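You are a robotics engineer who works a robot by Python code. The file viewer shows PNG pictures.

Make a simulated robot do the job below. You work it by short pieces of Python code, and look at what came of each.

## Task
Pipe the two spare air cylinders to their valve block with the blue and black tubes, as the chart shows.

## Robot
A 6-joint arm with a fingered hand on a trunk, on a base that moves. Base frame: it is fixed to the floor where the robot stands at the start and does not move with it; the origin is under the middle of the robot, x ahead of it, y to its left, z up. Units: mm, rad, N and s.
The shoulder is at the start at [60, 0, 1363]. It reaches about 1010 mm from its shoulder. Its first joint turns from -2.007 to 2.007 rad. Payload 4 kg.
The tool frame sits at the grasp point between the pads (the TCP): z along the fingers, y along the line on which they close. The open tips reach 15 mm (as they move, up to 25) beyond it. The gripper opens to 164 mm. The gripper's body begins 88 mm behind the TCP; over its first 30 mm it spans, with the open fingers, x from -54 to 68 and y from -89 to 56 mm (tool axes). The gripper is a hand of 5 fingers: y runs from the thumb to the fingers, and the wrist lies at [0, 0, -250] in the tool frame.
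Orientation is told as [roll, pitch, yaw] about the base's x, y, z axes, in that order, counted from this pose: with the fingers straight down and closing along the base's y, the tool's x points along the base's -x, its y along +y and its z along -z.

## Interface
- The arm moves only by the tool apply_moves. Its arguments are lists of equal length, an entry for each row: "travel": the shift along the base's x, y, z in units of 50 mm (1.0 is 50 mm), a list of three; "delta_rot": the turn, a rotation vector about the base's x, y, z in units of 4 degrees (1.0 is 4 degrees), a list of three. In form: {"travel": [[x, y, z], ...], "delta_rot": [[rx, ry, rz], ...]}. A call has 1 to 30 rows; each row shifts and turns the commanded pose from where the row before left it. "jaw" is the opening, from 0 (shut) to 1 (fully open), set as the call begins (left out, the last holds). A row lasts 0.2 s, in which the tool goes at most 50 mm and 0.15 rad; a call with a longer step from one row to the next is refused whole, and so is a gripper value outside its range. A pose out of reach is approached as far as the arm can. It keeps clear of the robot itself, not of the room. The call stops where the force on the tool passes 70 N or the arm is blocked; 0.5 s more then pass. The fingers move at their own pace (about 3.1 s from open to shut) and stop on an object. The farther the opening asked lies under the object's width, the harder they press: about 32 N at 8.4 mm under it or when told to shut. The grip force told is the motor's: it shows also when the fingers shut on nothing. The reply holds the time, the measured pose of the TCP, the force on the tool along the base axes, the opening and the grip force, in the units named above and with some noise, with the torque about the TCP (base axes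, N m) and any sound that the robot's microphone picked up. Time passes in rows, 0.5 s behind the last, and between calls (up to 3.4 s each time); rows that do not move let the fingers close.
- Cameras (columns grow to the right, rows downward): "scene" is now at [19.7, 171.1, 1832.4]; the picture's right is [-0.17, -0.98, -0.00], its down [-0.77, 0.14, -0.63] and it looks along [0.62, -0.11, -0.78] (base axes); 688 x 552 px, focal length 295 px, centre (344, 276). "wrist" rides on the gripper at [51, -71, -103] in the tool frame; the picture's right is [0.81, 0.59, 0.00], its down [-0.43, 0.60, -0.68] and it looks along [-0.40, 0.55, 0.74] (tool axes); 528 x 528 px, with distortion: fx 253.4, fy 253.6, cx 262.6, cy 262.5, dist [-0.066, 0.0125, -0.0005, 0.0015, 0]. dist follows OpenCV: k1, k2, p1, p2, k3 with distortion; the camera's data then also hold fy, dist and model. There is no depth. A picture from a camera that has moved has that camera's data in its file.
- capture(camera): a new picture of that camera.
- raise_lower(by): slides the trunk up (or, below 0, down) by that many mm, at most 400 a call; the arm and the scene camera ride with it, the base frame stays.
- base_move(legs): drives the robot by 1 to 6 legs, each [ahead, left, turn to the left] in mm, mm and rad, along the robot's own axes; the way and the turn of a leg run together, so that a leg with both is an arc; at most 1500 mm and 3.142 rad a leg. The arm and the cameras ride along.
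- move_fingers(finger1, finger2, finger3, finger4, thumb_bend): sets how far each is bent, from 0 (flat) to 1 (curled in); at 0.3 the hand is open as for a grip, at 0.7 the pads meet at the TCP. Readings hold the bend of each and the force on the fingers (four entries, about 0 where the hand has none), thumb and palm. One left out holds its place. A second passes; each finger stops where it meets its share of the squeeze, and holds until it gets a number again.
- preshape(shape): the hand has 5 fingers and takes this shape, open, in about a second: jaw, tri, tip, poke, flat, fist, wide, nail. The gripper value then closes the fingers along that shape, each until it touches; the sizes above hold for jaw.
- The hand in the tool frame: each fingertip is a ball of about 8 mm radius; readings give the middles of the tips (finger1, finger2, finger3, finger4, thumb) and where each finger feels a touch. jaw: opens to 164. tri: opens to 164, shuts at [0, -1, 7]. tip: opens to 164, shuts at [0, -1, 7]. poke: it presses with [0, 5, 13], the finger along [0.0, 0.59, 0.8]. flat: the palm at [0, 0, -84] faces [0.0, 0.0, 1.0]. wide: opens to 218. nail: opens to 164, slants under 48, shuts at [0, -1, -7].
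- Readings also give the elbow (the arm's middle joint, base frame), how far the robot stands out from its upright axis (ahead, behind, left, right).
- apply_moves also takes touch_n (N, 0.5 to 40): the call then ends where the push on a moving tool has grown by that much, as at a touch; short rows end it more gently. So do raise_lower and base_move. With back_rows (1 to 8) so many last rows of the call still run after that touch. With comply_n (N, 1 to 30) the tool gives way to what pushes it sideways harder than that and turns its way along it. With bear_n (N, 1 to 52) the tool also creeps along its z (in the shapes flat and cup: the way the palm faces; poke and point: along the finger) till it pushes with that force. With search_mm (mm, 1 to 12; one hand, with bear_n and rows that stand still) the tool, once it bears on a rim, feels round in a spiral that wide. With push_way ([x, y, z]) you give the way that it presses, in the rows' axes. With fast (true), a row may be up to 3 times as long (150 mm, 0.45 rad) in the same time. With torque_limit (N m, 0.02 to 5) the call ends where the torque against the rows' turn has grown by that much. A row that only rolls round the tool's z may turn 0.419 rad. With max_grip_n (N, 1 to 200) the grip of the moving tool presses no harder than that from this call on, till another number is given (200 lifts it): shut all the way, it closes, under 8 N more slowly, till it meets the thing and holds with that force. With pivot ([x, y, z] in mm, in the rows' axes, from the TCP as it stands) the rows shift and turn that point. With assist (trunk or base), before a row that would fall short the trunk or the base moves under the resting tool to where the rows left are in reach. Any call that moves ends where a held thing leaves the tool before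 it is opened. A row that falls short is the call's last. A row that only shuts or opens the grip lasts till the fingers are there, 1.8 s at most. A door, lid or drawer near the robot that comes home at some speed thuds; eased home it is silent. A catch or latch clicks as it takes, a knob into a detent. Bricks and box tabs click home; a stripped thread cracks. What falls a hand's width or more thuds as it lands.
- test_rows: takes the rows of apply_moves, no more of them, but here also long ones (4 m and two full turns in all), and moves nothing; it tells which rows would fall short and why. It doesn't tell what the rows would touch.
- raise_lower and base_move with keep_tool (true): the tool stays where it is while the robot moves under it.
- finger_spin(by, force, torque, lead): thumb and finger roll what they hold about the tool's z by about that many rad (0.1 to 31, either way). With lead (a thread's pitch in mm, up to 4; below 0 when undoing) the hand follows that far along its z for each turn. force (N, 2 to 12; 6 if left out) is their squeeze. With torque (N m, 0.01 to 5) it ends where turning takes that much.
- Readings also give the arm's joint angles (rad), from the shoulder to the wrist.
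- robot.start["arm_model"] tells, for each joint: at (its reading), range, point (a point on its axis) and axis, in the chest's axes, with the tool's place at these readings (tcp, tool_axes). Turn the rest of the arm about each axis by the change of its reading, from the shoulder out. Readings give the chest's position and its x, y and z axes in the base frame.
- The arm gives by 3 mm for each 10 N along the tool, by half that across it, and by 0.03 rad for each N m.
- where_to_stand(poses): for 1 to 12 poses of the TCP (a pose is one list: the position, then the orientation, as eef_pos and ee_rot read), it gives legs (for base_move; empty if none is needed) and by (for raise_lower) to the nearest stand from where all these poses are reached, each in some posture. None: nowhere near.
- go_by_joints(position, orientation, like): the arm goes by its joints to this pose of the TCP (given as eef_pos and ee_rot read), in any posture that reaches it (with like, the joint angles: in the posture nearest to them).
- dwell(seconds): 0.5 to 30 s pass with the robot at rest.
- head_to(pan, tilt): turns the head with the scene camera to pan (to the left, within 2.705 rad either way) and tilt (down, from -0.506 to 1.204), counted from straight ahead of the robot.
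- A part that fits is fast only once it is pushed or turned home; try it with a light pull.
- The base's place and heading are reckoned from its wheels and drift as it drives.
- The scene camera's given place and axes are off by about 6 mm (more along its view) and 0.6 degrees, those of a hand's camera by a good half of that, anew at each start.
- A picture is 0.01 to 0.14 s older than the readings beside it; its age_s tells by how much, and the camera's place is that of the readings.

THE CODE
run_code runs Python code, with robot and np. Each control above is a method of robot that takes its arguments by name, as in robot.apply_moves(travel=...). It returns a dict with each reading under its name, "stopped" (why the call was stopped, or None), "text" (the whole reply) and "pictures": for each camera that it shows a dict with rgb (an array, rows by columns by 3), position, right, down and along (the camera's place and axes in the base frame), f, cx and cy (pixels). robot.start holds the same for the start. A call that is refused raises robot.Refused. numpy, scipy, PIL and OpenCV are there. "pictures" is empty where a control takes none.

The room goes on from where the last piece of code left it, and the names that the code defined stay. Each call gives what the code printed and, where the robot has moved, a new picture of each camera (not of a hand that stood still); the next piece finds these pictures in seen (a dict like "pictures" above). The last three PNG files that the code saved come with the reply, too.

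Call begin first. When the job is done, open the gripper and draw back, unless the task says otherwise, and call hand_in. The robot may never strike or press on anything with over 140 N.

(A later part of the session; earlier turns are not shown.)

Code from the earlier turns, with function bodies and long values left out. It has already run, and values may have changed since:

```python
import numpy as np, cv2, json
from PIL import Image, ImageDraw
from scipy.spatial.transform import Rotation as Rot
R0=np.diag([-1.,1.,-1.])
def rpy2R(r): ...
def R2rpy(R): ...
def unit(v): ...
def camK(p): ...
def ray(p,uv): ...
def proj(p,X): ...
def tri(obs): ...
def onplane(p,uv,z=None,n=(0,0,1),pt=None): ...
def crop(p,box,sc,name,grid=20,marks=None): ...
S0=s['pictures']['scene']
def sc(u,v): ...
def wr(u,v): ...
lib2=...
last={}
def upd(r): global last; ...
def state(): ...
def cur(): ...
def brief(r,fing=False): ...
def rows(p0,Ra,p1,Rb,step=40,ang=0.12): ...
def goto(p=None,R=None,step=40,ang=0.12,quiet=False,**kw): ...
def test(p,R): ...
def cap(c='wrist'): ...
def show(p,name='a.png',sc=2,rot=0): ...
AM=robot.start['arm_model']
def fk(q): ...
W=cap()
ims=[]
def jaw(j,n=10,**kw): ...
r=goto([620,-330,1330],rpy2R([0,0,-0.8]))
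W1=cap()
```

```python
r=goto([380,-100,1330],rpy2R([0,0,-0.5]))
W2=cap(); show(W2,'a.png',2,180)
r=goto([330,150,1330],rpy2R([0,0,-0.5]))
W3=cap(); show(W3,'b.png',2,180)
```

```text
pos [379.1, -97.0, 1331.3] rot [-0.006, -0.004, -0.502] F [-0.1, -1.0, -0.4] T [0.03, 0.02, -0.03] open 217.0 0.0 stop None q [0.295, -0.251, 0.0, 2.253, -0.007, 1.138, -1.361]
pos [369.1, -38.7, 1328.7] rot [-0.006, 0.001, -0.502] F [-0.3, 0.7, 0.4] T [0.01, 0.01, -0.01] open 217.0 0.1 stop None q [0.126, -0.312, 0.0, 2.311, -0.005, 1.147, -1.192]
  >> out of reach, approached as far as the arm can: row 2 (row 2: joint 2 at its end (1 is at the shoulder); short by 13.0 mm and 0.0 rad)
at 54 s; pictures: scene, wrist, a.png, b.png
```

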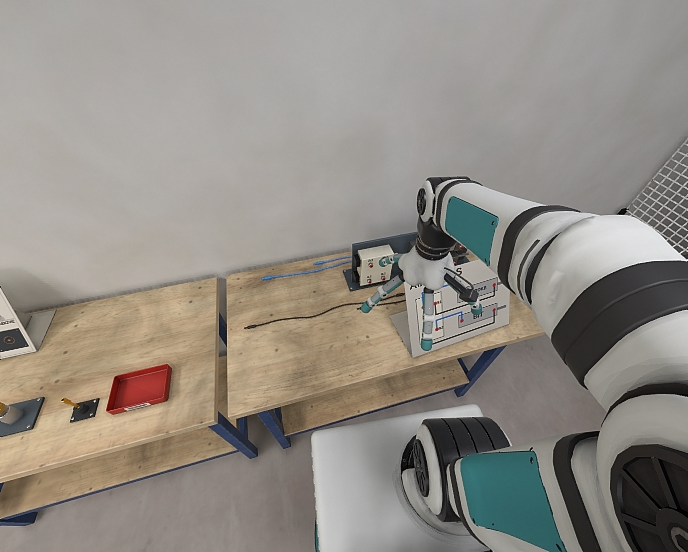

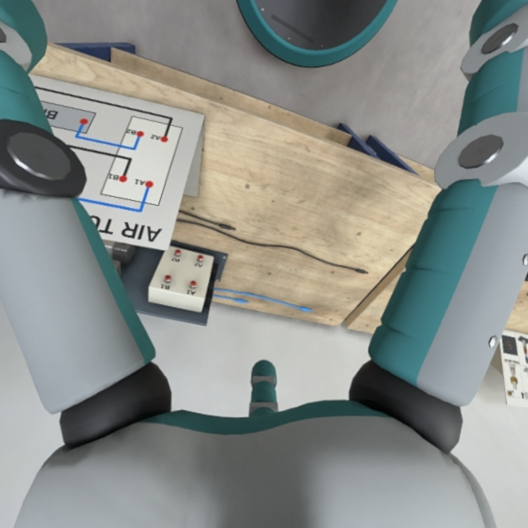

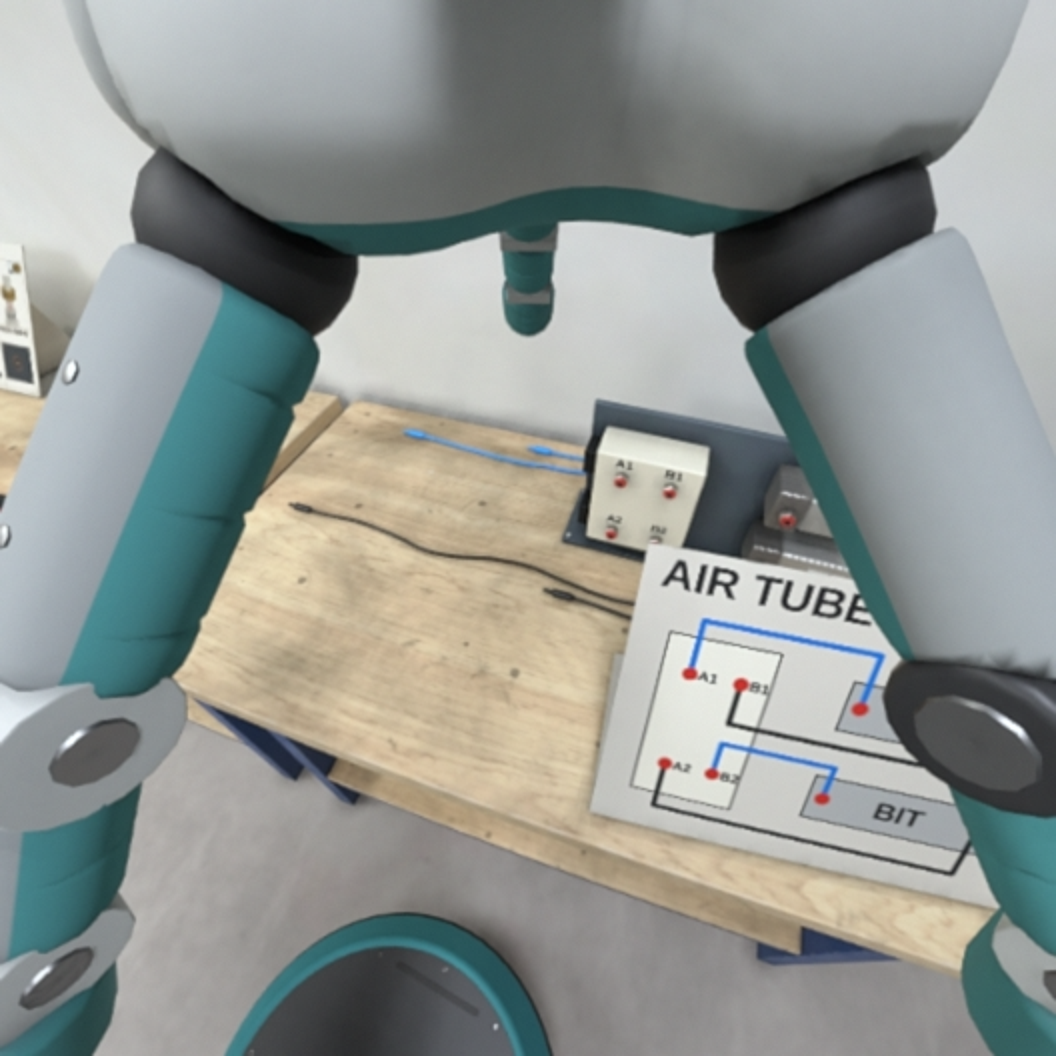

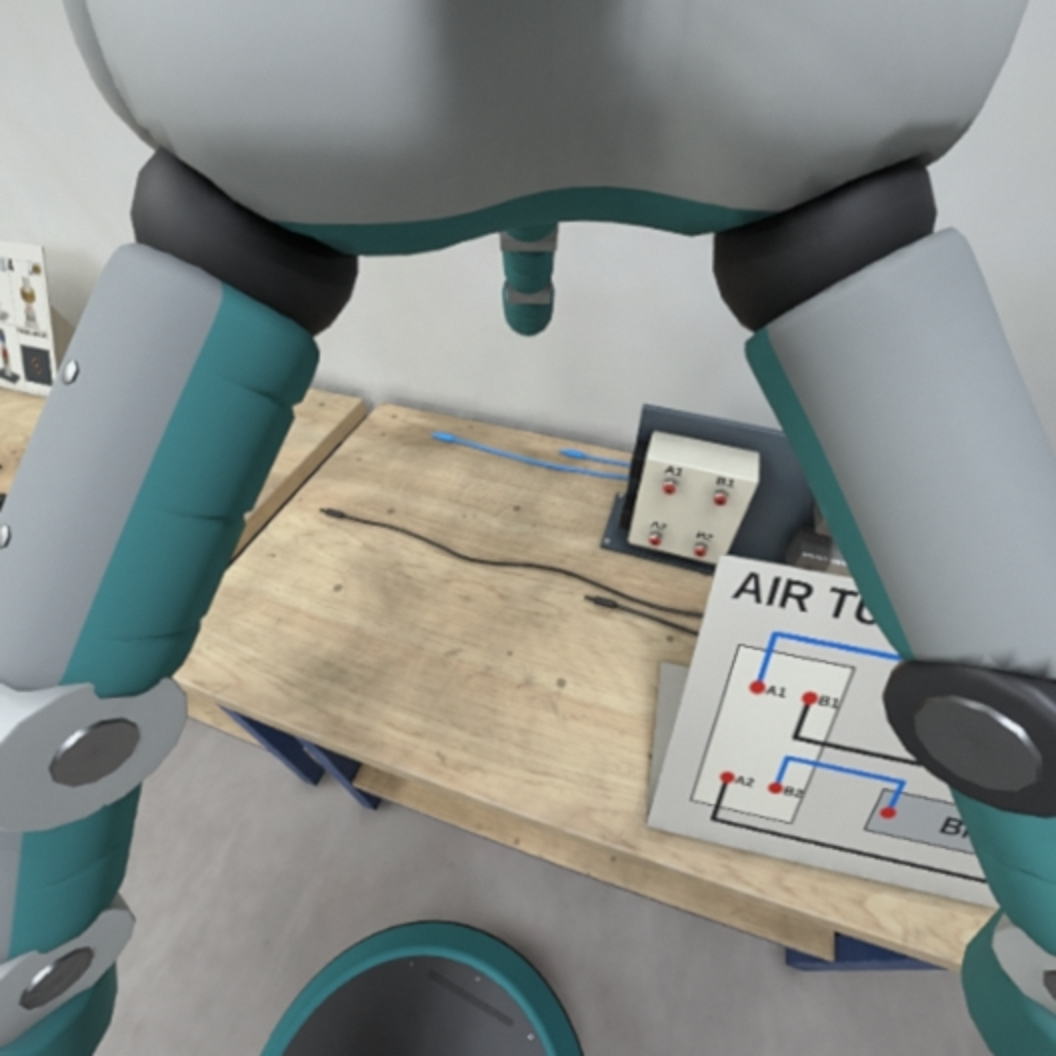

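```python
S2=seen['scene']
print('left leg foot',onplane(W2,wr(352,803),0),onplane(W3,wr(375,807),0),onplane(S2,(291,447),0))
print('right leg foot',onplane(W2,wr(760,962),0),onplane(S2,(460,397),0))
print('shelf corner',tri([(W2,wr(800,952)),(W3,wr(835,960)),(S2,(467,381))]))
for z in (100,150,200,250,300): print(z,'base front',onplane(W2,wr(405,915),z),np.hypot(*onplane(W2,wr(405,915),z)[:2]))
P={}
P['A1']=tri([(W1,wr(255,617)),(W2,wr(621,482)),(W3,wr(669,489))])
P['B1']=tri([(W1,wr(316,619)),(W2,wr(670,493)),(W3,wr(720,499))])
P['A2']=tri([(W1,wr(290,666)),(W2,wr(611,534)),(W3,wr(655,540))])
P['B2']=tri([(W1,wr(343,668)),(W3,wr(700,551))])
P['Sc']=tri([(W1,wr(456,625)),(W2,wr(787,520)),(S0,sc(772,247))])
P['Sr']=tri([(W1,wr(654,628)),(S0,sc(944,211))])
P['Bc']=tri([(W1,wr(467,671)),(S0,sc(758,313))])
P['Br']=tri([(W1,wr(637,675)),(S0,sc(918,274))])
P['chartTL']=tri([(W1,wr(163,778)),(W2,wr(650,544)),(W3,wr(720,556))])
P['chartTR']=tri([(W1,wr(836,741)),(S0,sc(1139,217))])
P['panelTR']=tri([(W1,wr(759,531)),(S0,sc(1012,99))])
P['panelTL']=tri([(W2,wr(596,401)),(W3,wr(643,405)),(S0,sc(505,201))])
P['blk2a']=tri([(W1,wr(229,747)),(W2,wr(545,591)),(W3,wr(585,598))])
P['blk1a']=tri([(W2,wr(290,505)),(W3,wr(321,511)),(S0,sc(82,549))])
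for k,v in P.items(): print(k,v)
```

```text
left leg foot [416.33 425.66   0.  ] [425.58 426.66   0.  ] [425.62 405.38   0.  ]
right leg foot [ 529.7  -602.63    0.  ] [ 539.99 -621.78   -0.  ]
shelf corner (array([ 527.45, -567.26,  296.4 ]), [1.3, 0.2, 0.8])
100 base front [275.16 143.5  100.  ] 310.3276506064697
150 base front [276.05 133.1  150.  ] 306.46254999350873
200 base front [276.94 122.7  200.  ] 302.9078983574039
250 base front [277.84 112.3  250.  ] 299.6747432588497
300 base front [278.73 101.91 300.  ] 296.7735923703427
A1 (array([ 761.97,  -40.99, 1019.43]), [0.8, 0.2, 0.5])
B1 (array([ 770.33, -100.69, 1018.82]), [1.3, 0.0, 1.0])
A2 (array([761.52, -41.46, 924.89]), [1.8, 0.3, 1.1])
B2 (array([ 768.83, -101.37,  924.02]), [1.6, 1.3])
Sc (array([ 785.6 , -236.99, 1020.61]), [2.3, 0.6, 1.3])
Sr (array([ 806.46, -423.84, 1022.49]), [1.6, 0.8])
Bc (array([ 784.56, -239.55,  928.94]), [1.8, 0.9])
Br (array([ 802.22, -420.9 ,  936.49]), [2.1, 1.0])
chartTL (array([ 593.53, -108.67, 1113.04]), [2.0, 0.5, 1.1])
chartTR (array([ 670.28, -513.2 , 1126.72]), [2.4, 0.8])
panelTR (array([ 895.36, -517.96, 1078.92]), [2.0, 1.0])
panelTL (array([ 835.44,   21.86, 1077.08]), [1.4, 0.6, 1.3])
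blk2a (array([683.27,  21.43, 856.05]), [0.8, 0.4, 0.9])
blk1a (array([656.41, 456.8 , 867.49]), [1.0, 0.5, 1.2])
at 54 s; pictures: none, as the robot has not moved
```

```python
r=goto([480,-40,1330],rpy2R([0,0,-0.5]))
r=upd(robot.preshape(shape='tri'))
ims=[]
def mf(**kw):
    r=upd(robot.move_fingers(**kw)); print(kw,'\n   ',r['bend'],r['finger forces'],r['fingertips']); return r
for b in (0.5,0.7,1.0):
    mf(finger1=0,finger4=b); ims.append(cap()['rgb'])
mf(finger4=1.0)
print(last['text'])
for b in (0.55,0.65,0.7):
    mf(finger2=b,finger3=b,thumb_bend=b); ims.append(cap()['rgb'])
Image.fromarray(np.vstack([np.hstack(ims[:3]),np.hstack(ims[3:])])).save('a.png')
```

```text
pos [480.6, -42.0, 1332.6] rot [0.001, 0.004, -0.502] F [1.0, 0.5, 0.2] T [-0.04, -0.01, 0.0] open 217.0 0.1 stop None q [0.101, 0.002, 0.0, 2.0, 0.002, 1.143, -1.171]
{'finger1': 0, 'finger4': 0.5} 
    [0.0, 0.3, 0.3, 0.4, 0.18] [0.0, 0.0, 0.0, 0.0, 0.1, 0.1] [[114.1, -37.2, -12.4], [53.0, 73.6, 6.6], [-52.9, 73.1, 6.8], [-65.6, -21.2, 12.6], [-0.2, -89.8, 7.1]]
{'finger1': 0, 'finger4': 0.7} 
    [0.0, 0.3, 0.3, 0.59, 0.3] [0.0, 0.0, 0.0, 0.1, 0.1, 0.0] [[112.1, -35.4, -10.9], [53.0, 73.6, 6.6], [-52.9, 73.1, 6.8], [-25.4, -7.8, 11.6], [-0.2, -89.8, 7.1]]
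{'finger1': 0, 'finger4': 1.0} 
    [0.0, 0.3, 0.3, 0.87, 0.31] [0.0, 0.0, 0.0, 0.0, 0.0, 0.0] [[112.1, -35.4, -10.9], [53.0, 73.6, 6.6], [-52.9, 73.1, 6.8], [19.3, 6.5, -19.7], [-0.2, -89.8, 7.1]]
{'finger4': 1.0} 
    [0.0, 0.3, 0.3, 0.99, 0.31] [0.0, 0.0, 0.0, 0.0, 0.0, 0.1] [[112.1, -35.4, -10.9], [53.0, 73.6, 6.6], [-52.9, 73.1, 6.8], [19.8, 6.1, -44.8], [-0.2, -89.8, 7.1]]
clock: 61.8
eef_pos: [480.8, -42.1, 1332.5]
ee_rot: [0.001, 0.002, -0.502]
contact_force: [0.1, 0.0, -1.4]
mean force: [-0.03, -0.07, -0.07]
wrist_torque: [-0.02, 0.01, -0.01]
opening: 110.7
finger_force: 0.0
shape: fingers
bend: [0.0, 0.3, 0.3, 0.99, 0.31]
finger forces: [0.0, 0.0, 0.0, 0.0, 0.0, 0.1]
fingertips: [[112.1, -35.4, -10.9], [53.0, 73.6, 6.6], [-52.9, 73.1, 6.8], [19.8, 6.1, -44.8], [-0.2, -89.8, 7.1]]
joint angles: [0.101, 0.002, 0.0, 1.998, 0.002, 1.143, -1.171]
elbow: [100.6, -4.0, 1716.0]
trunk travel left (down, up): [-891.0, 99.0]
robot x, y, heading: [-3.2, 1.3, 0.002]
stands out: [575.0, 308.0, 308.0, 308.0]
chest position: [0.5, -0.2, 1362.4]
chest axes: [[1.0, 0.0, -0.0008], [0.0, 1.0, -0.0007], [0.0008, 0.0007, 1.0]]
head pan, tilt: [-0.152, 0.85]
{'finger2': 0.55, 'finger3': 0.55, 'thumb_bend': 0.55} 
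    [0.0, 0.51, 0.51, 1.0, 0.55] [0.0, 0.1, 0.1, 0.0, 0.1, 0.1] [[112.1, -35.4, -10.9], [27.0, 37.0, 9.8], [-27.3, 37.6, 9.3], [20.5, 5.8, -46.2], [0.9, -39.0, 6.8]]
{'finger2': 0.65, 'finger3': 0.65, 'thumb_bend': 0.65} 
    [0.0, 0.65, 0.64, 1.0, 0.65] [0.0, 0.0, 0.0, 0.0, 0.0, 0.1] [[112.1, -35.4, -10.9], [11.7, 15.4, 7.6], [-11.2, 14.9, 7.3], [20.5, 5.8, -46.2], [0.0, -18.2, 6.7]]
{'finger2': 0.7, 'finger3': 0.7, 'thumb_bend': 0.7} 
    [0.0, 0.69, 0.69, 1.0, 0.7] [0.0, 0.1, 0.0, 0.1, 0.0, 0.1] [[112.1, -35.4, -10.9], [7.4, 7.5, 7.1], [-6.6, 6.9, 7.2], [20.5, 5.8, -46.2], [0.2, -7.8, 6.9]]
at 65 s; pictures: scene, wrist, a.png
```

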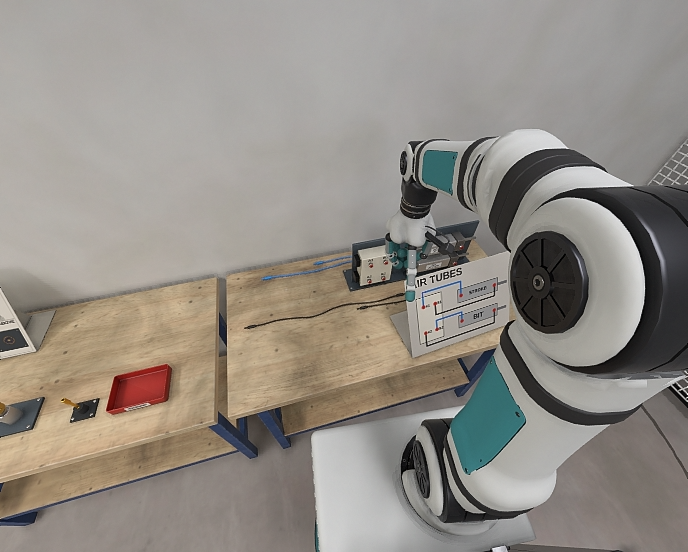

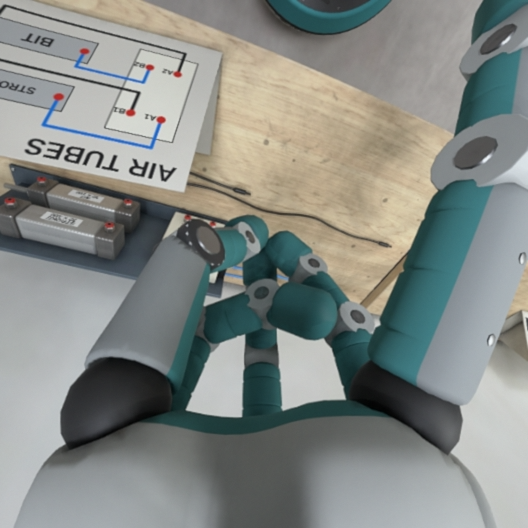

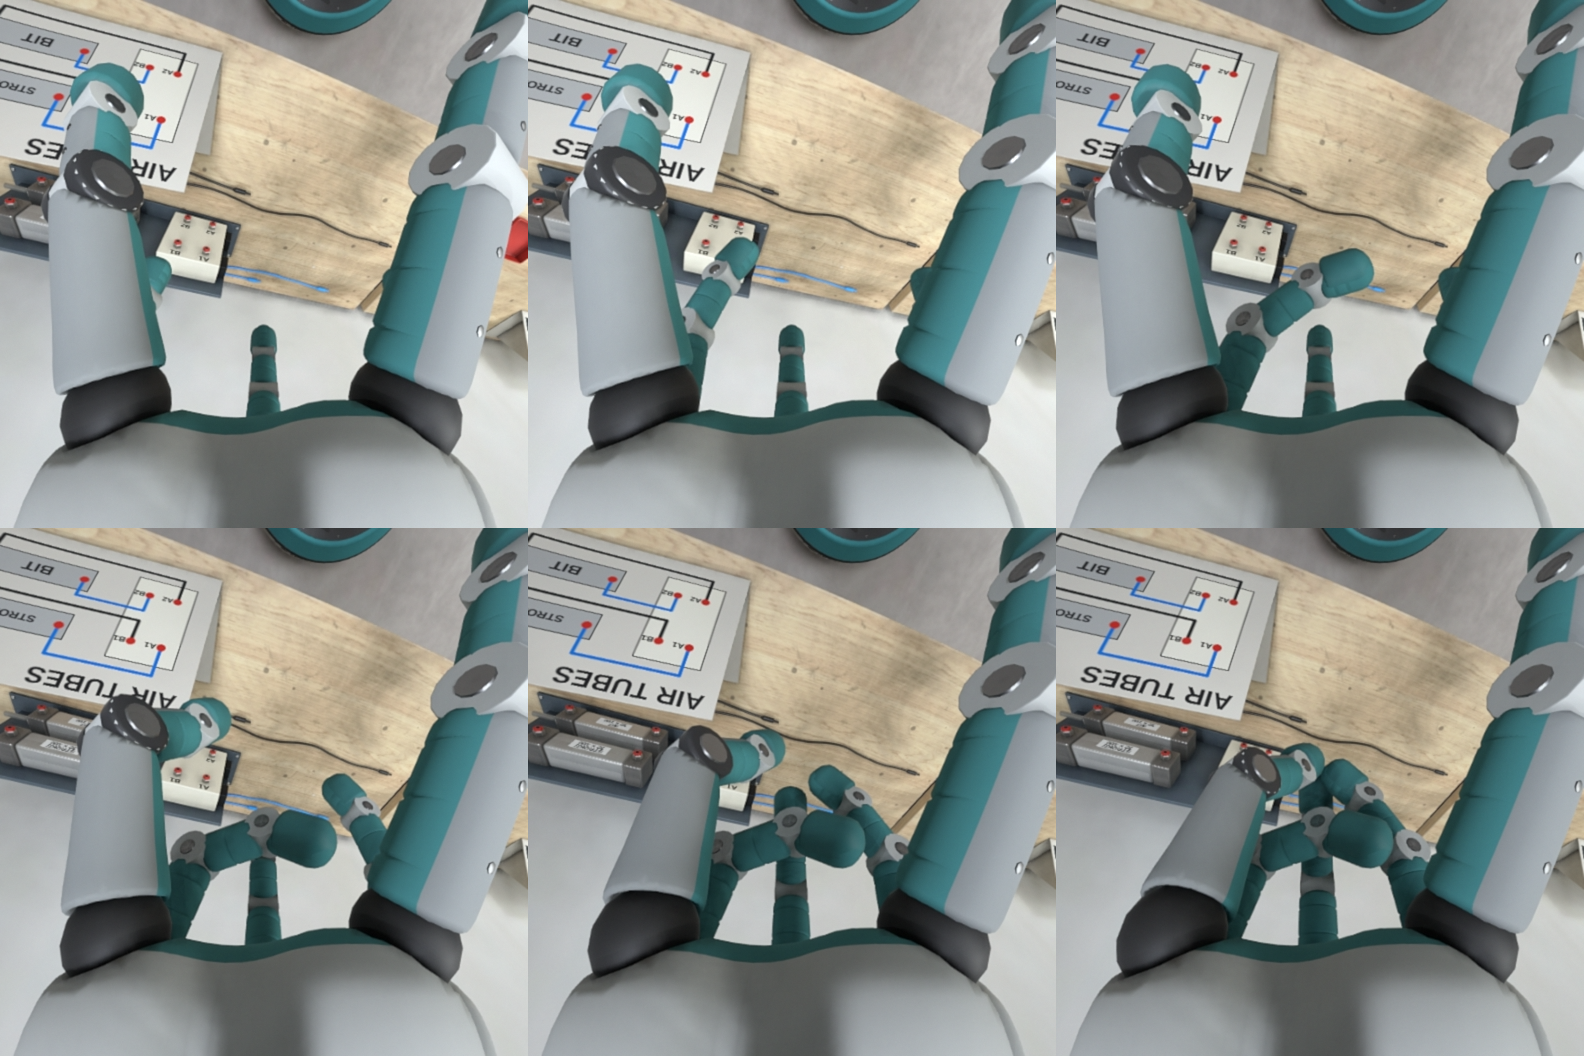

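```python
ims=[]
mf(finger2=0.5,finger3=0.5,thumb_bend=0.5)
mf(finger1=1.0);mf(finger1=1.0);mf(finger1=1.0); ims.append(cap()['rgb'])
mf(finger2=0.66,finger3=0.66,thumb_bend=0.66); ims.append(cap()['rgb'])
Image.fromarray(np.hstack(ims)).resize((1584,792),Image.BICUBIC).save('a.png')
for p,uvs in ((W2,[(190,683),(400,762),(700,868),(960,970)]),(W3,[(190,688),(500,793),(950,965)])):
    print([onplane(p,wr(*uv),860) for uv in uvs])
```

```text
{'finger2': 0.5, 'finger3': 0.5, 'thumb_bend': 0.5} 
    [0.0, 0.57, 0.57, 1.0, 0.5] [0.1, 0.0, 0.0, 0.0, 0.1, 0.0] [[112.1, -35.4, -10.9], [20.4, 27.4, 6.2], [-19.7, 28.1, 5.7], [20.5, 5.8, -46.2], [0.4, -49.4, 7.5]]
{'finger1': 1.0} 
    [0.44, 0.5, 0.5, 1.0, 0.5] [0.0, 0.0, 0.0, 0.0, 0.0, 0.0] [[57.5, -19.6, 11.8], [30.1, 40.2, 5.1], [-29.5, 40.0, 5.6], [20.5, 5.8, -46.2], [0.4, -49.4, 7.5]]
{'finger1': 1.0} 
    [0.78, 0.5, 0.5, 1.0, 0.5] [0.2, 0.0, 0.0, 0.1, 0.0, 0.0] [[-0.7, 0.3, -7.9], [30.1, 40.2, 5.1], [-29.5, 40.0, 5.6], [20.5, 5.8, -46.2], [0.4, -49.4, 7.5]]
{'finger1': 1.0} 
    [0.89, 0.5, 0.5, 1.0, 0.5] [0.0, 0.1, 0.0, 0.1, 0.0, 0.0] [[-15.7, 4.5, -26.9], [30.1, 40.2, 5.1], [-29.5, 40.0, 5.6], [21.6, 7.4, -51.2], [0.4, -49.4, 7.5]]
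{'finger2': 0.66, 'finger3': 0.66, 'thumb_bend': 0.66} 
    [0.9, 0.65, 0.65, 1.0, 0.66] [0.1, 0.0, 0.0, 0.0, 0.0, 0.0] [[-13.9, 5.0, -28.0], [9.5, 13.8, 7.5], [-9.8, 14.5, 7.5], [21.7, 7.3, -52.2], [0.6, -16.4, 7.3]]
[array([365.28, 355.73, 860.  ]), array([403.2,  68.8, 860. ]), array([ 442.37, -254.06,  860.  ]), array([ 457.81, -491.51,  860.  ])]
[array([352.26, 407.85, 860.  ]), array([412.98,  13.95, 860.  ]), array([ 447.59, -421.43,  860.  ])]
at 71 s; pictures: scene, wrist, a.png
```

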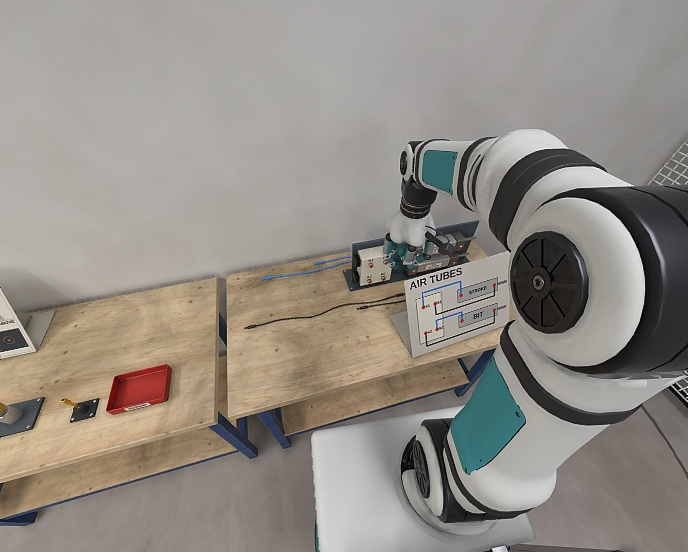

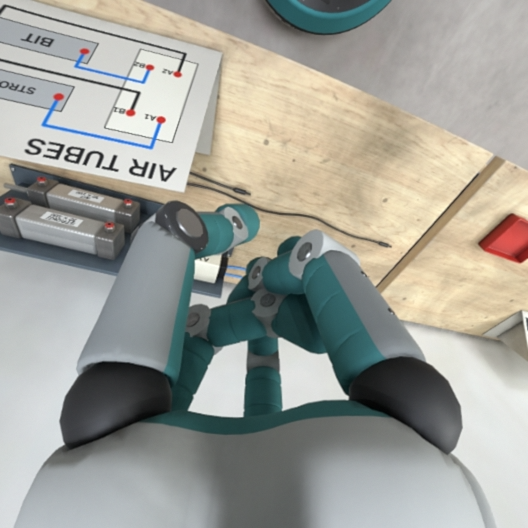

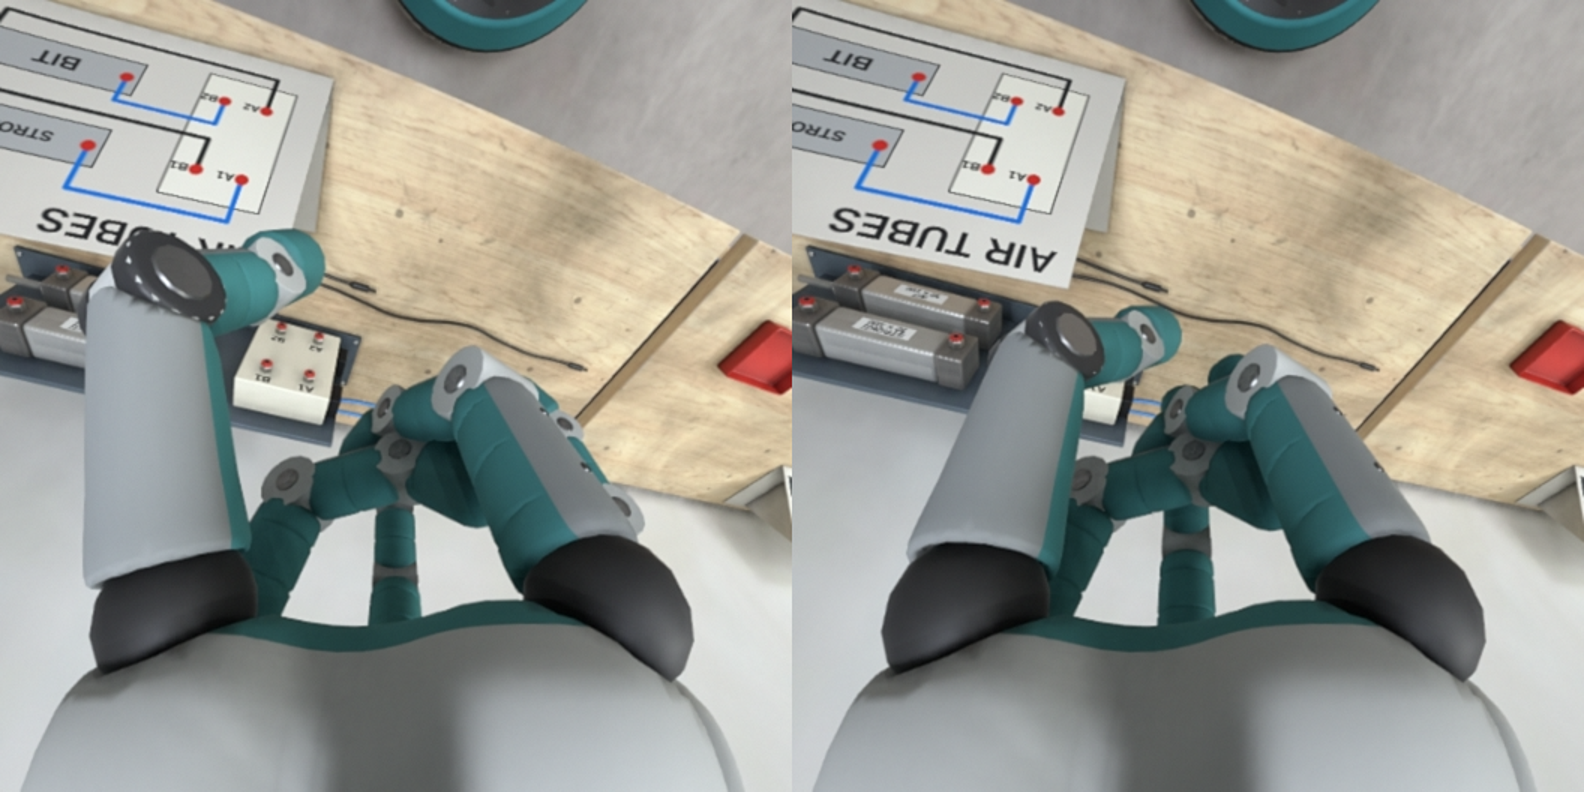

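```python
A=0.113
N=np.array([np.cos(A),np.sin(A),0]);T=np.array([-np.sin(A),np.cos(A),0]);Z=np.array([0,0,1.])
B=np.array([N,T,Z]).T
def w2b(p): return B.T@np.array(p,float)
def b2w(n,t,z): return B@np.array([n,t,z],float)
def basepos():
    x,y,h=last['robot x, y, heading']; return w2b([x,y,0])[:2],h
def base_to(n,t,h=None,**kw):
    x,y,h0=last['robot x, y, heading']
    if h is None: h=A
    if abs(h-h0)>0.02:
        upd(robot.base_move(legs=[[0,0,h-h0]],**kw)); x,y,h0=last['robot x, y, heading']
    d=b2w(n,t,0)[:2]-np.array([x,y])
    a=d@[np.cos(h0),np.sin(h0)];l=d@[-np.sin(h0),np.cos(h0)]
    r=upd(robot.base_move(legs=[[float(a),float(l),0]],**kw))
    print('base',basepos(),r['stopped'],'tcp',w2b(r['eef_pos'])); return r
mf(finger1=0.3);mf(finger1=0.3)
upd(robot.preshape(shape='wide'))
for k,v in P.items(): print(k,w2b(v[0]))
base_to(60,0)
r=jaw(1.0,5); brief(r)
```

```text
{'finger1': 0.3} 
    [0.63, 0.66, 0.66, 1.0, 0.66] [0.0, 0.1, 0.0, 0.1, 0.0, 0.0] [[21.7, -7.3, 5.6], [9.3, 13.0, 7.0], [-10.2, 12.1, 7.0], [19.7, 7.1, -47.5], [-0.7, -14.7, 6.0]]
{'finger1': 0.3} 
    [0.33, 0.66, 0.66, 1.0, 0.66] [0.0, 0.0, 0.0, 0.0, 0.0, 0.0] [[79.2, -26.0, 7.8], [9.3, 13.0, 7.0], [-10.2, 12.1, 7.0], [19.7, 7.1, -47.5], [0.1, -15.0, 6.6]]
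A1 [ 752.49 -126.65 1019.43]
B1 [ 754.07 -186.91 1018.82]
A2 [ 751.99 -127.07  924.89]
B2 [ 752.5  -187.41  924.02]
Sc [ 753.87 -324.06 1020.61]
Sr [ 753.52 -512.07 1022.49]
Bc [ 752.54 -326.49  928.94]
Br [ 749.64 -508.68  936.49]
chartTL [ 577.49 -174.9  1113.04]
chartTR [ 608.14 -585.51 1126.72]
panelTR [ 831.24 -615.62 1078.92]
panelTL [ 832.58  -72.48 1077.08]
blk2a [681.33 -55.75 856.05]
blk1a [703.73 379.87 867.49]
base (array([60.  ,  1.04]), 0.113) None tcp [ 540.88  -40.55 1331.8 ]
pos [540.0, 20.8, 1332.2] rot [-0.002, 0.005, -0.388] F [-0.4, -0.6, 0.6] T [0.05, 0.01, 0.03] open 216.4 0.0 stop None q [0.101, 0.002, 0.0, 1.998, 0.002, 1.143, -1.171]
at 79 s; pictures: scene, wrist
```

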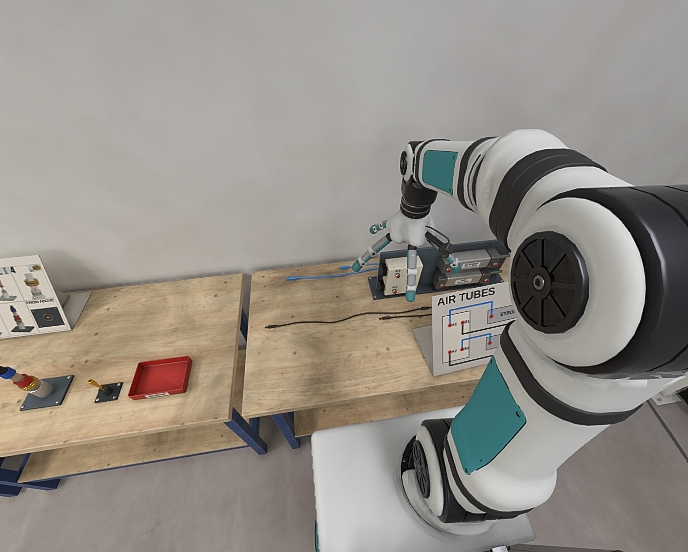

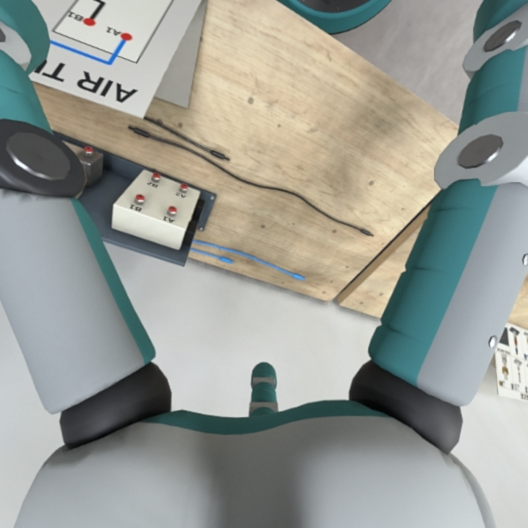

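```python
def Rb(yaw,tilt_dir=None,tilt=0):
    """fingers down with yaw (bench frame), then lean the fingers toward azimuth tilt_dir (bench) by tilt (deg)"""
    R=Rot.from_euler('z',np.radians(yaw)+A).as_matrix()@R0
    if tilt:
        d=B@np.array([np.cos(np.radians(tilt_dir)),np.sin(np.radians(tilt_dir)),0])
        R=Rot.from_rotvec(np.cross(-Z,d)*np.radians(tilt)).as_matrix()@R
    return R
def brief(r,fing=False):
    R=rpy2R(r['ee_rot'])
    print('pos(b)',w2b(r['eef_pos']).round(1),'F(b)',w2b(r.get('mean force',r['contact_force'])).round(1),'T',w2b(r['wrist_torque']).round(2),'stop',r['stopped'],'q',np.round(r['joint angles'],2))
    if fing: print('  bend',r['bend'],'ff',r['finger forces'],'tips',r['fingertips'])
    for l in r['text'].split('\n'):
        if any(w in l.lower() for w in ('sound','heard','click','thud','short','slid','left the','touch')): print('  >>',l)
goto(b2w(580,60,1200),Rb(-144))
print(test(b2w(590,30,1040),Rb(-144,-90,30)))
goto(b2w(590,30,1040),Rb(-144,-90,30))
W4=cap(); show(W4,'a.png',2,180)
```

```text
pos(b) [ 578.3   58.9 1198.9] F(b) [-1.2 -0.9 -0.4] T [-0.   -0.03 -0.05] stop None q [-0.13  0.28  0.    2.02  0.    0.84  1.07]
every row is in reach
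fingertips at the last pose, as now bent (base frame): [[642.0, 192.0, 1002.0], [699.0, 85.0, 1069.0], [595.0, 0.0, 1109.0], [476.0, 57.0, 1068.0], [506.0, 175.0, 1004.0]]
pos(b) [ 589.7   30.8 1039.7] F(b) [ 0.1  0.9 -0.3] T [-0.01  0.01 -0.01] stop None q [-0.32  0.75  0.    1.9  -0.72  0.81  1.85]
at 84 s; pictures: scene, wrist, a.png
```

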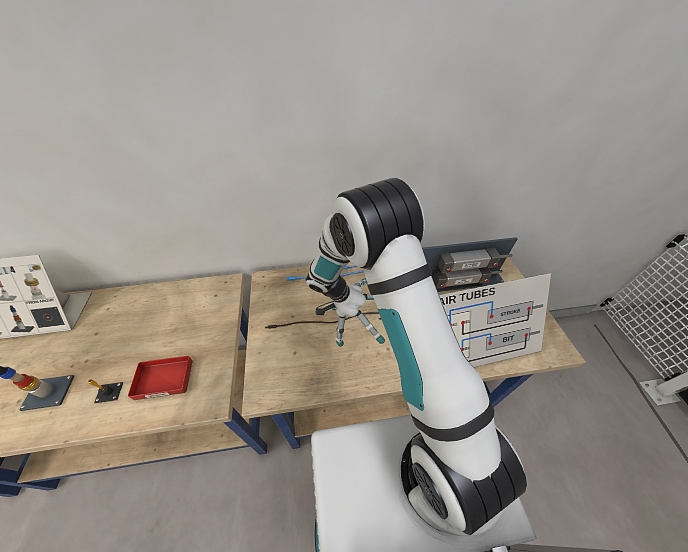

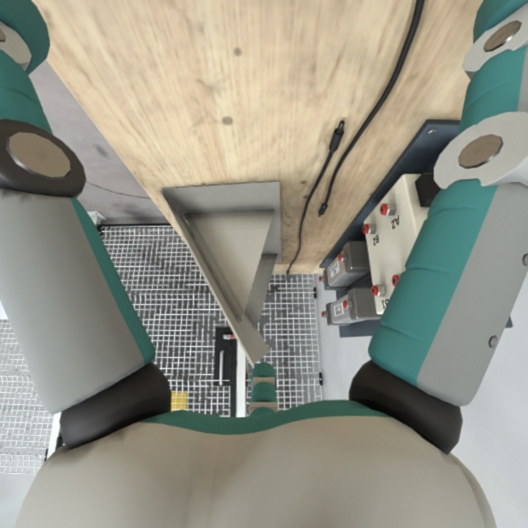

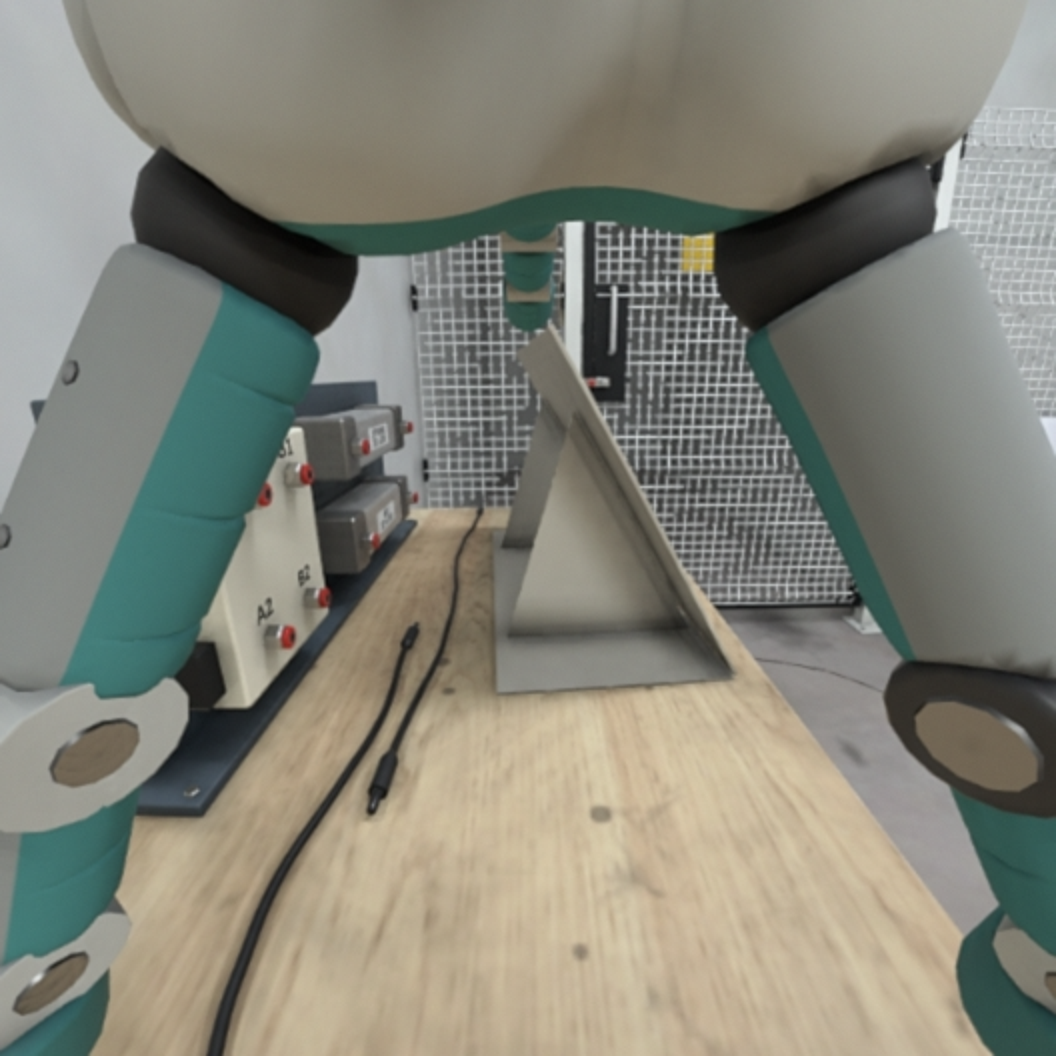

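```python
goto(b2w(640,60,1060),Rb(-90))
goto(b2w(640,30,960),Rb(-90))
W5=cap(); show(W5,'a.png',2,180)
goto(b2w(600,-10,980),Rb(-90,-45,20))
W6=cap(); show(W6,'b.png',2,180)
```

```text
pos(b) [ 643.3   60.8 1059.6] F(b) [0.1 0.5 0.1] T [-0.01 -0.01  0.  ] stop None q [-0.11  0.69  0.    1.81  0.    0.65  0.1 ]
pos(b) [640.5  28.1 961.7] F(b) [-0.9  0.7 -0.3] T [0. 0. 0.] stop None q [-0.05  0.9   0.    1.76  0.    0.48  0.06]
pos(b) [598.5  -8.9 979.8] F(b) [ 0.6 -0.3  0.6] T [-0.02  0.    0.03] stop None q [-0.12  0.76  0.    2.1  -1.36  0.28  1.44]
at 89 s; pictures: scene, wrist, a.png, b.png
```

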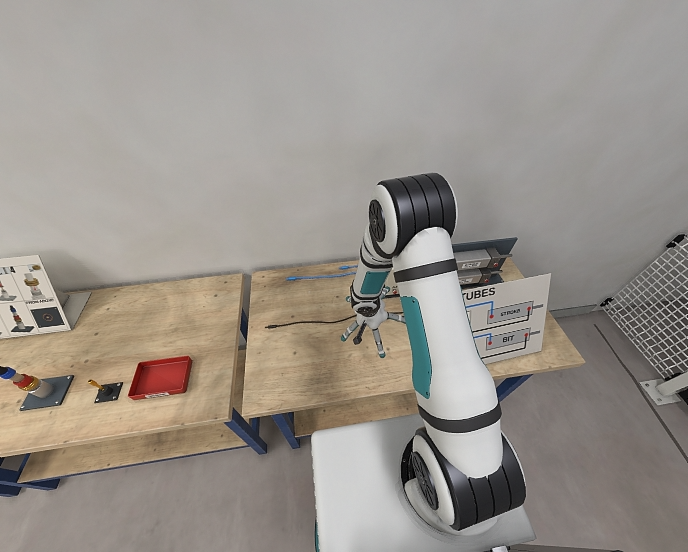

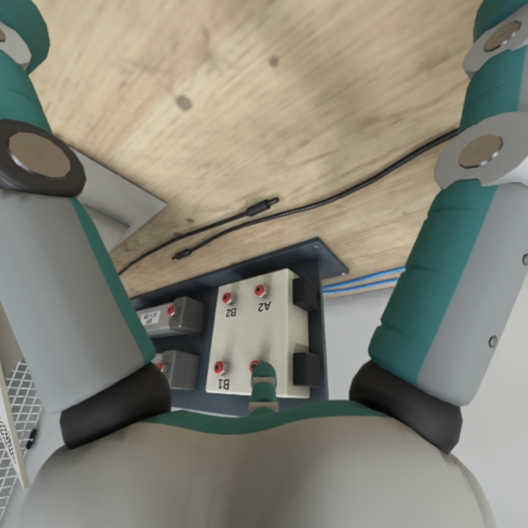

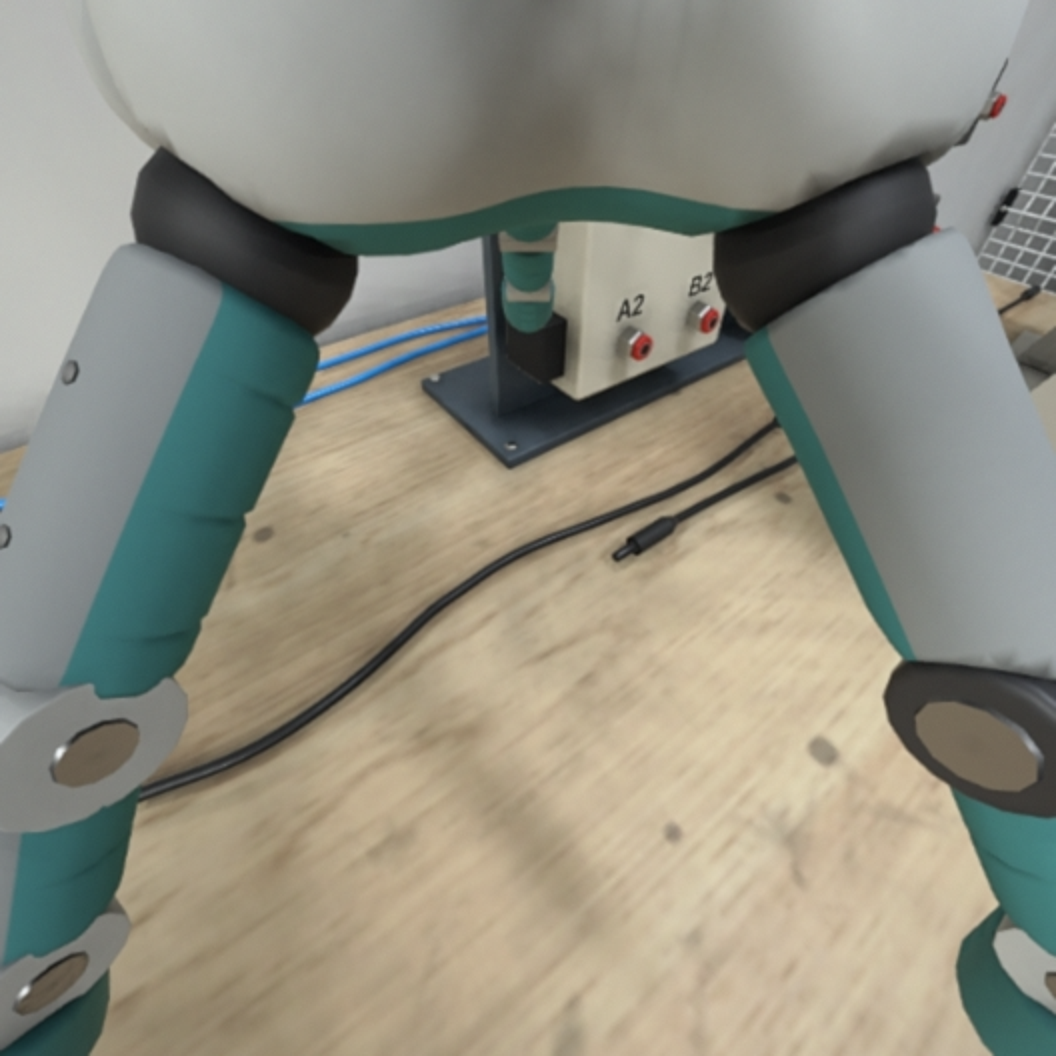

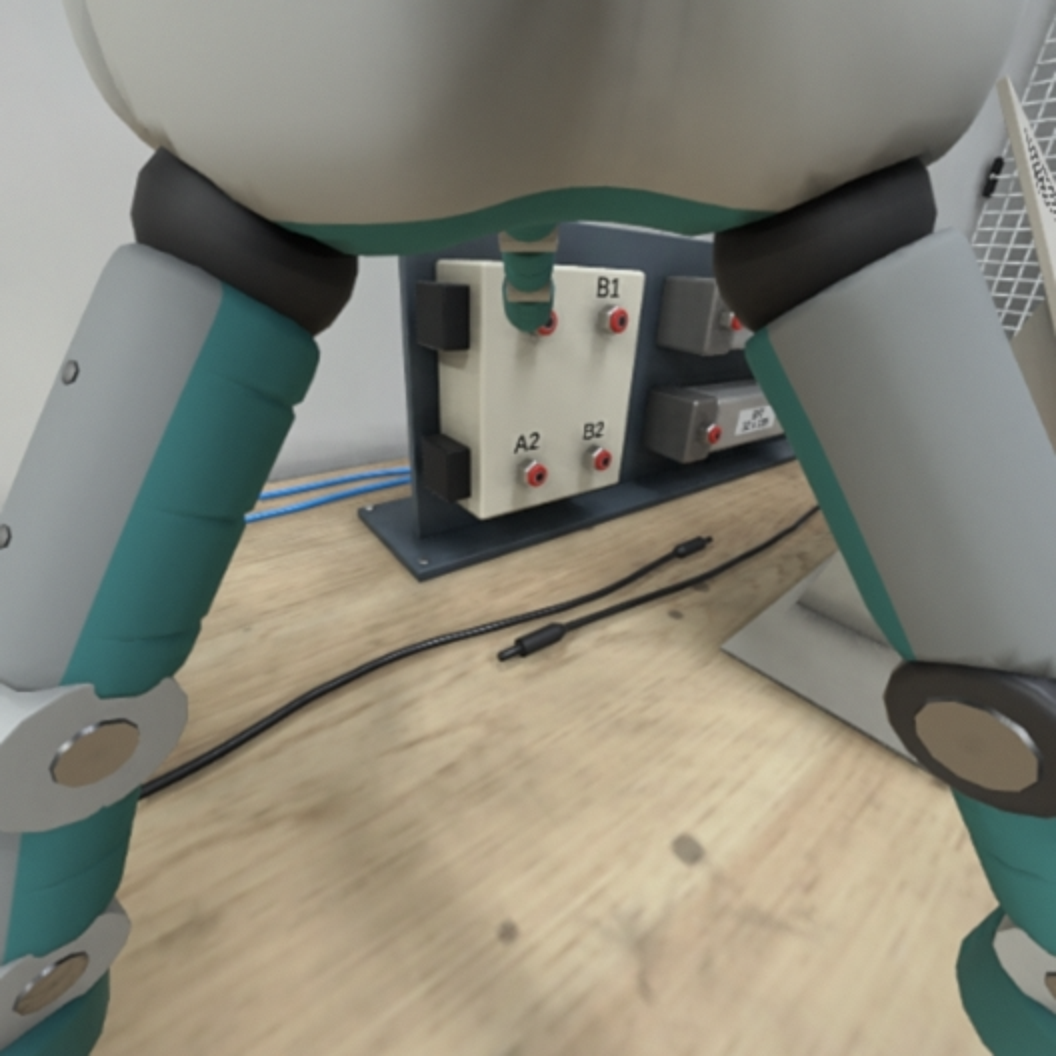

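```python
def mosaic(ims,name,cols=2):
    w=max(i.width for i in ims);h=max(i.height for i in ims);rws=(len(ims)+cols-1)//cols
    M=Image.new('RGB',(w*cols,h*rws))
    for k,i in enumerate(ims): M.paste(i,((k%cols)*w,(k//cols)*h))
    M.save(name)
mosaic([crop(W5,(175,232,235,277),10,None,10),crop(W6,(232,185,292,230),10,None,10),crop(W5,(160,340,220,385),10,None,10),crop(W6,(215,275,275,320),10,None,10)],'a.png')
```

```text
at 89 s; pictures: a.png
```

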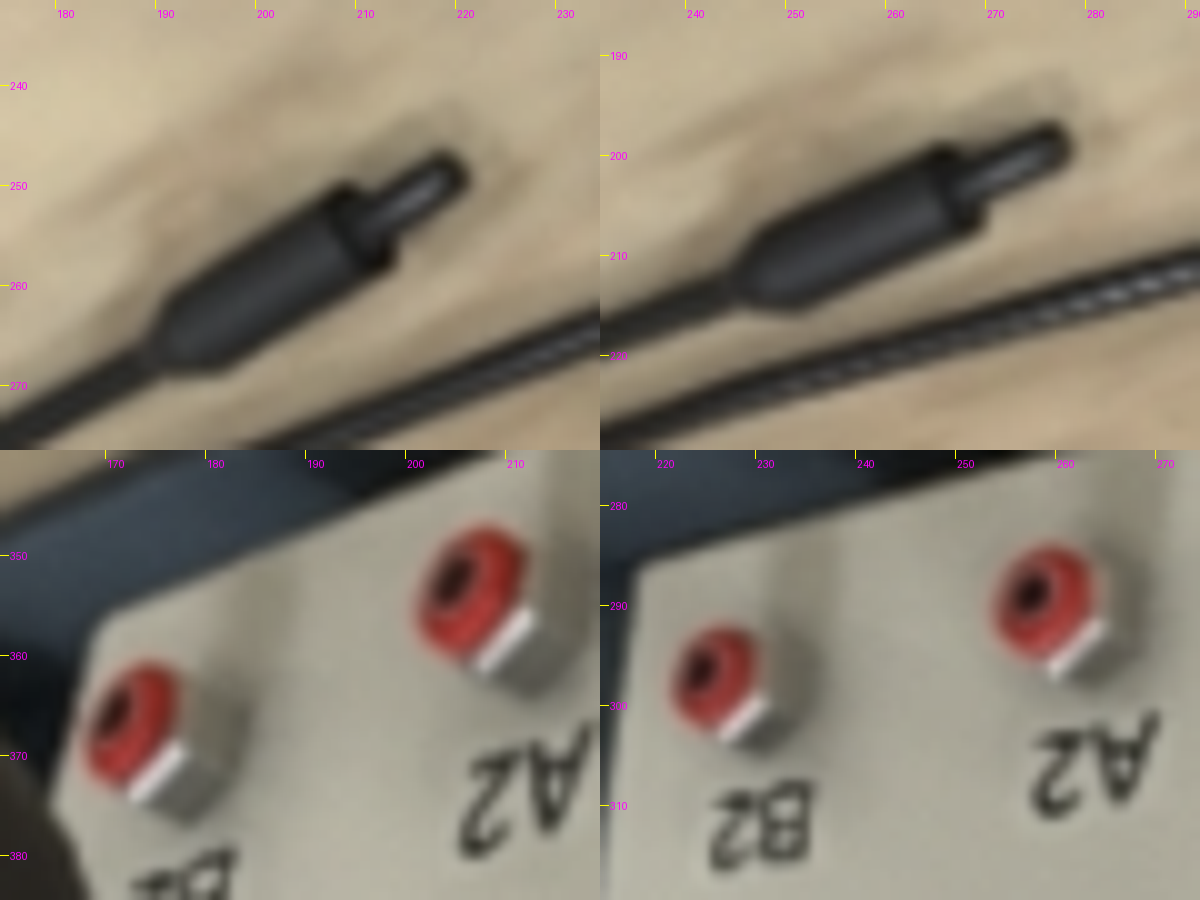

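```python
def shot(wait=2):
    r=upd(robot.apply_moves(travel=[[0,0,0]]*wait,delta_rot=[[0,0,0]]*wait))
    p=cap(); p['tp']=np.array(r['eef_pos']); p['tR']=rpy2R(r['ee_rot']); p['tips']=np.array(r['fingertips']); p['base']=r['robot x, y, heading']
    return p
V=[]
poses=[((600,-10,1000),(-90,-45,20)),((620,-20,1020),(-60,-30,30)),((610,0,1040),(-110,-45,35)),((580,-20,1100),(-40,-20,25)),((620,-60,1200),(-60,0,15)),((640,-120,1230),(-50,0,0)),((620,20,1080),(-140,-30,35)),((600,20,1060),(-180,-45,50)),((560,0,1080),(-20,-45,45)),((560,0,1060),(20,-45,50)),((600,0,1000),(-75,-45,10))]
for p_,r_ in poses:
    tx=test(b2w(*p_),Rb(*r_))
    if not tx.startswith('every'): print('skip',p_,r_,tx[:150]); continue
    r=goto(b2w(*p_),Rb(*r_),quiet=True)
    if r['stopped']: print(r['text']); break
    V.append(shot())
mosaic([Image.fromarray(v['rgb']).resize((396,396)) for v in V],'a.png',4)
for v in V: print(v['tR'].T@(v['position']-v['tp']), v['tR'].T@v['along']*100)
```

```text
skip (600, 20, 1060) (-180, -45, 50) would fall short: row 1, 2, 3, 4 (row 1: joint 6 at its end (1 is at the shoulder); short by 3.0 mm and 0.052 rad; another posture of the arm reaches 
[  50.41  -70.87 -102.78] [-39.85  54.81  73.53]
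[  49.89  -69.86 -104.47] [-40.01  54.61  73.6 ]
[  53.19  -70.97 -103.82] [-39.94  54.69  73.58]
[  50.34  -70.11 -104.39] [-39.77  54.81  73.58]
[  50.38  -68.89 -103.46] [-39.93  54.73  73.56]
[  49.96  -70.79 -104.29] [-39.95  54.82  73.48]
[  52.54  -68.81 -104.47] [-39.73  54.91  73.53]
[  50.52  -70.84 -104.35] [-39.91  54.72  73.58]
[  50.92  -72.12 -101.55] [-39.79  54.78  73.59]
[  51.45  -71.43 -103.96] [-39.85  54.86  73.51]
at 118 s; pictures: scene, wrist, a.png
```

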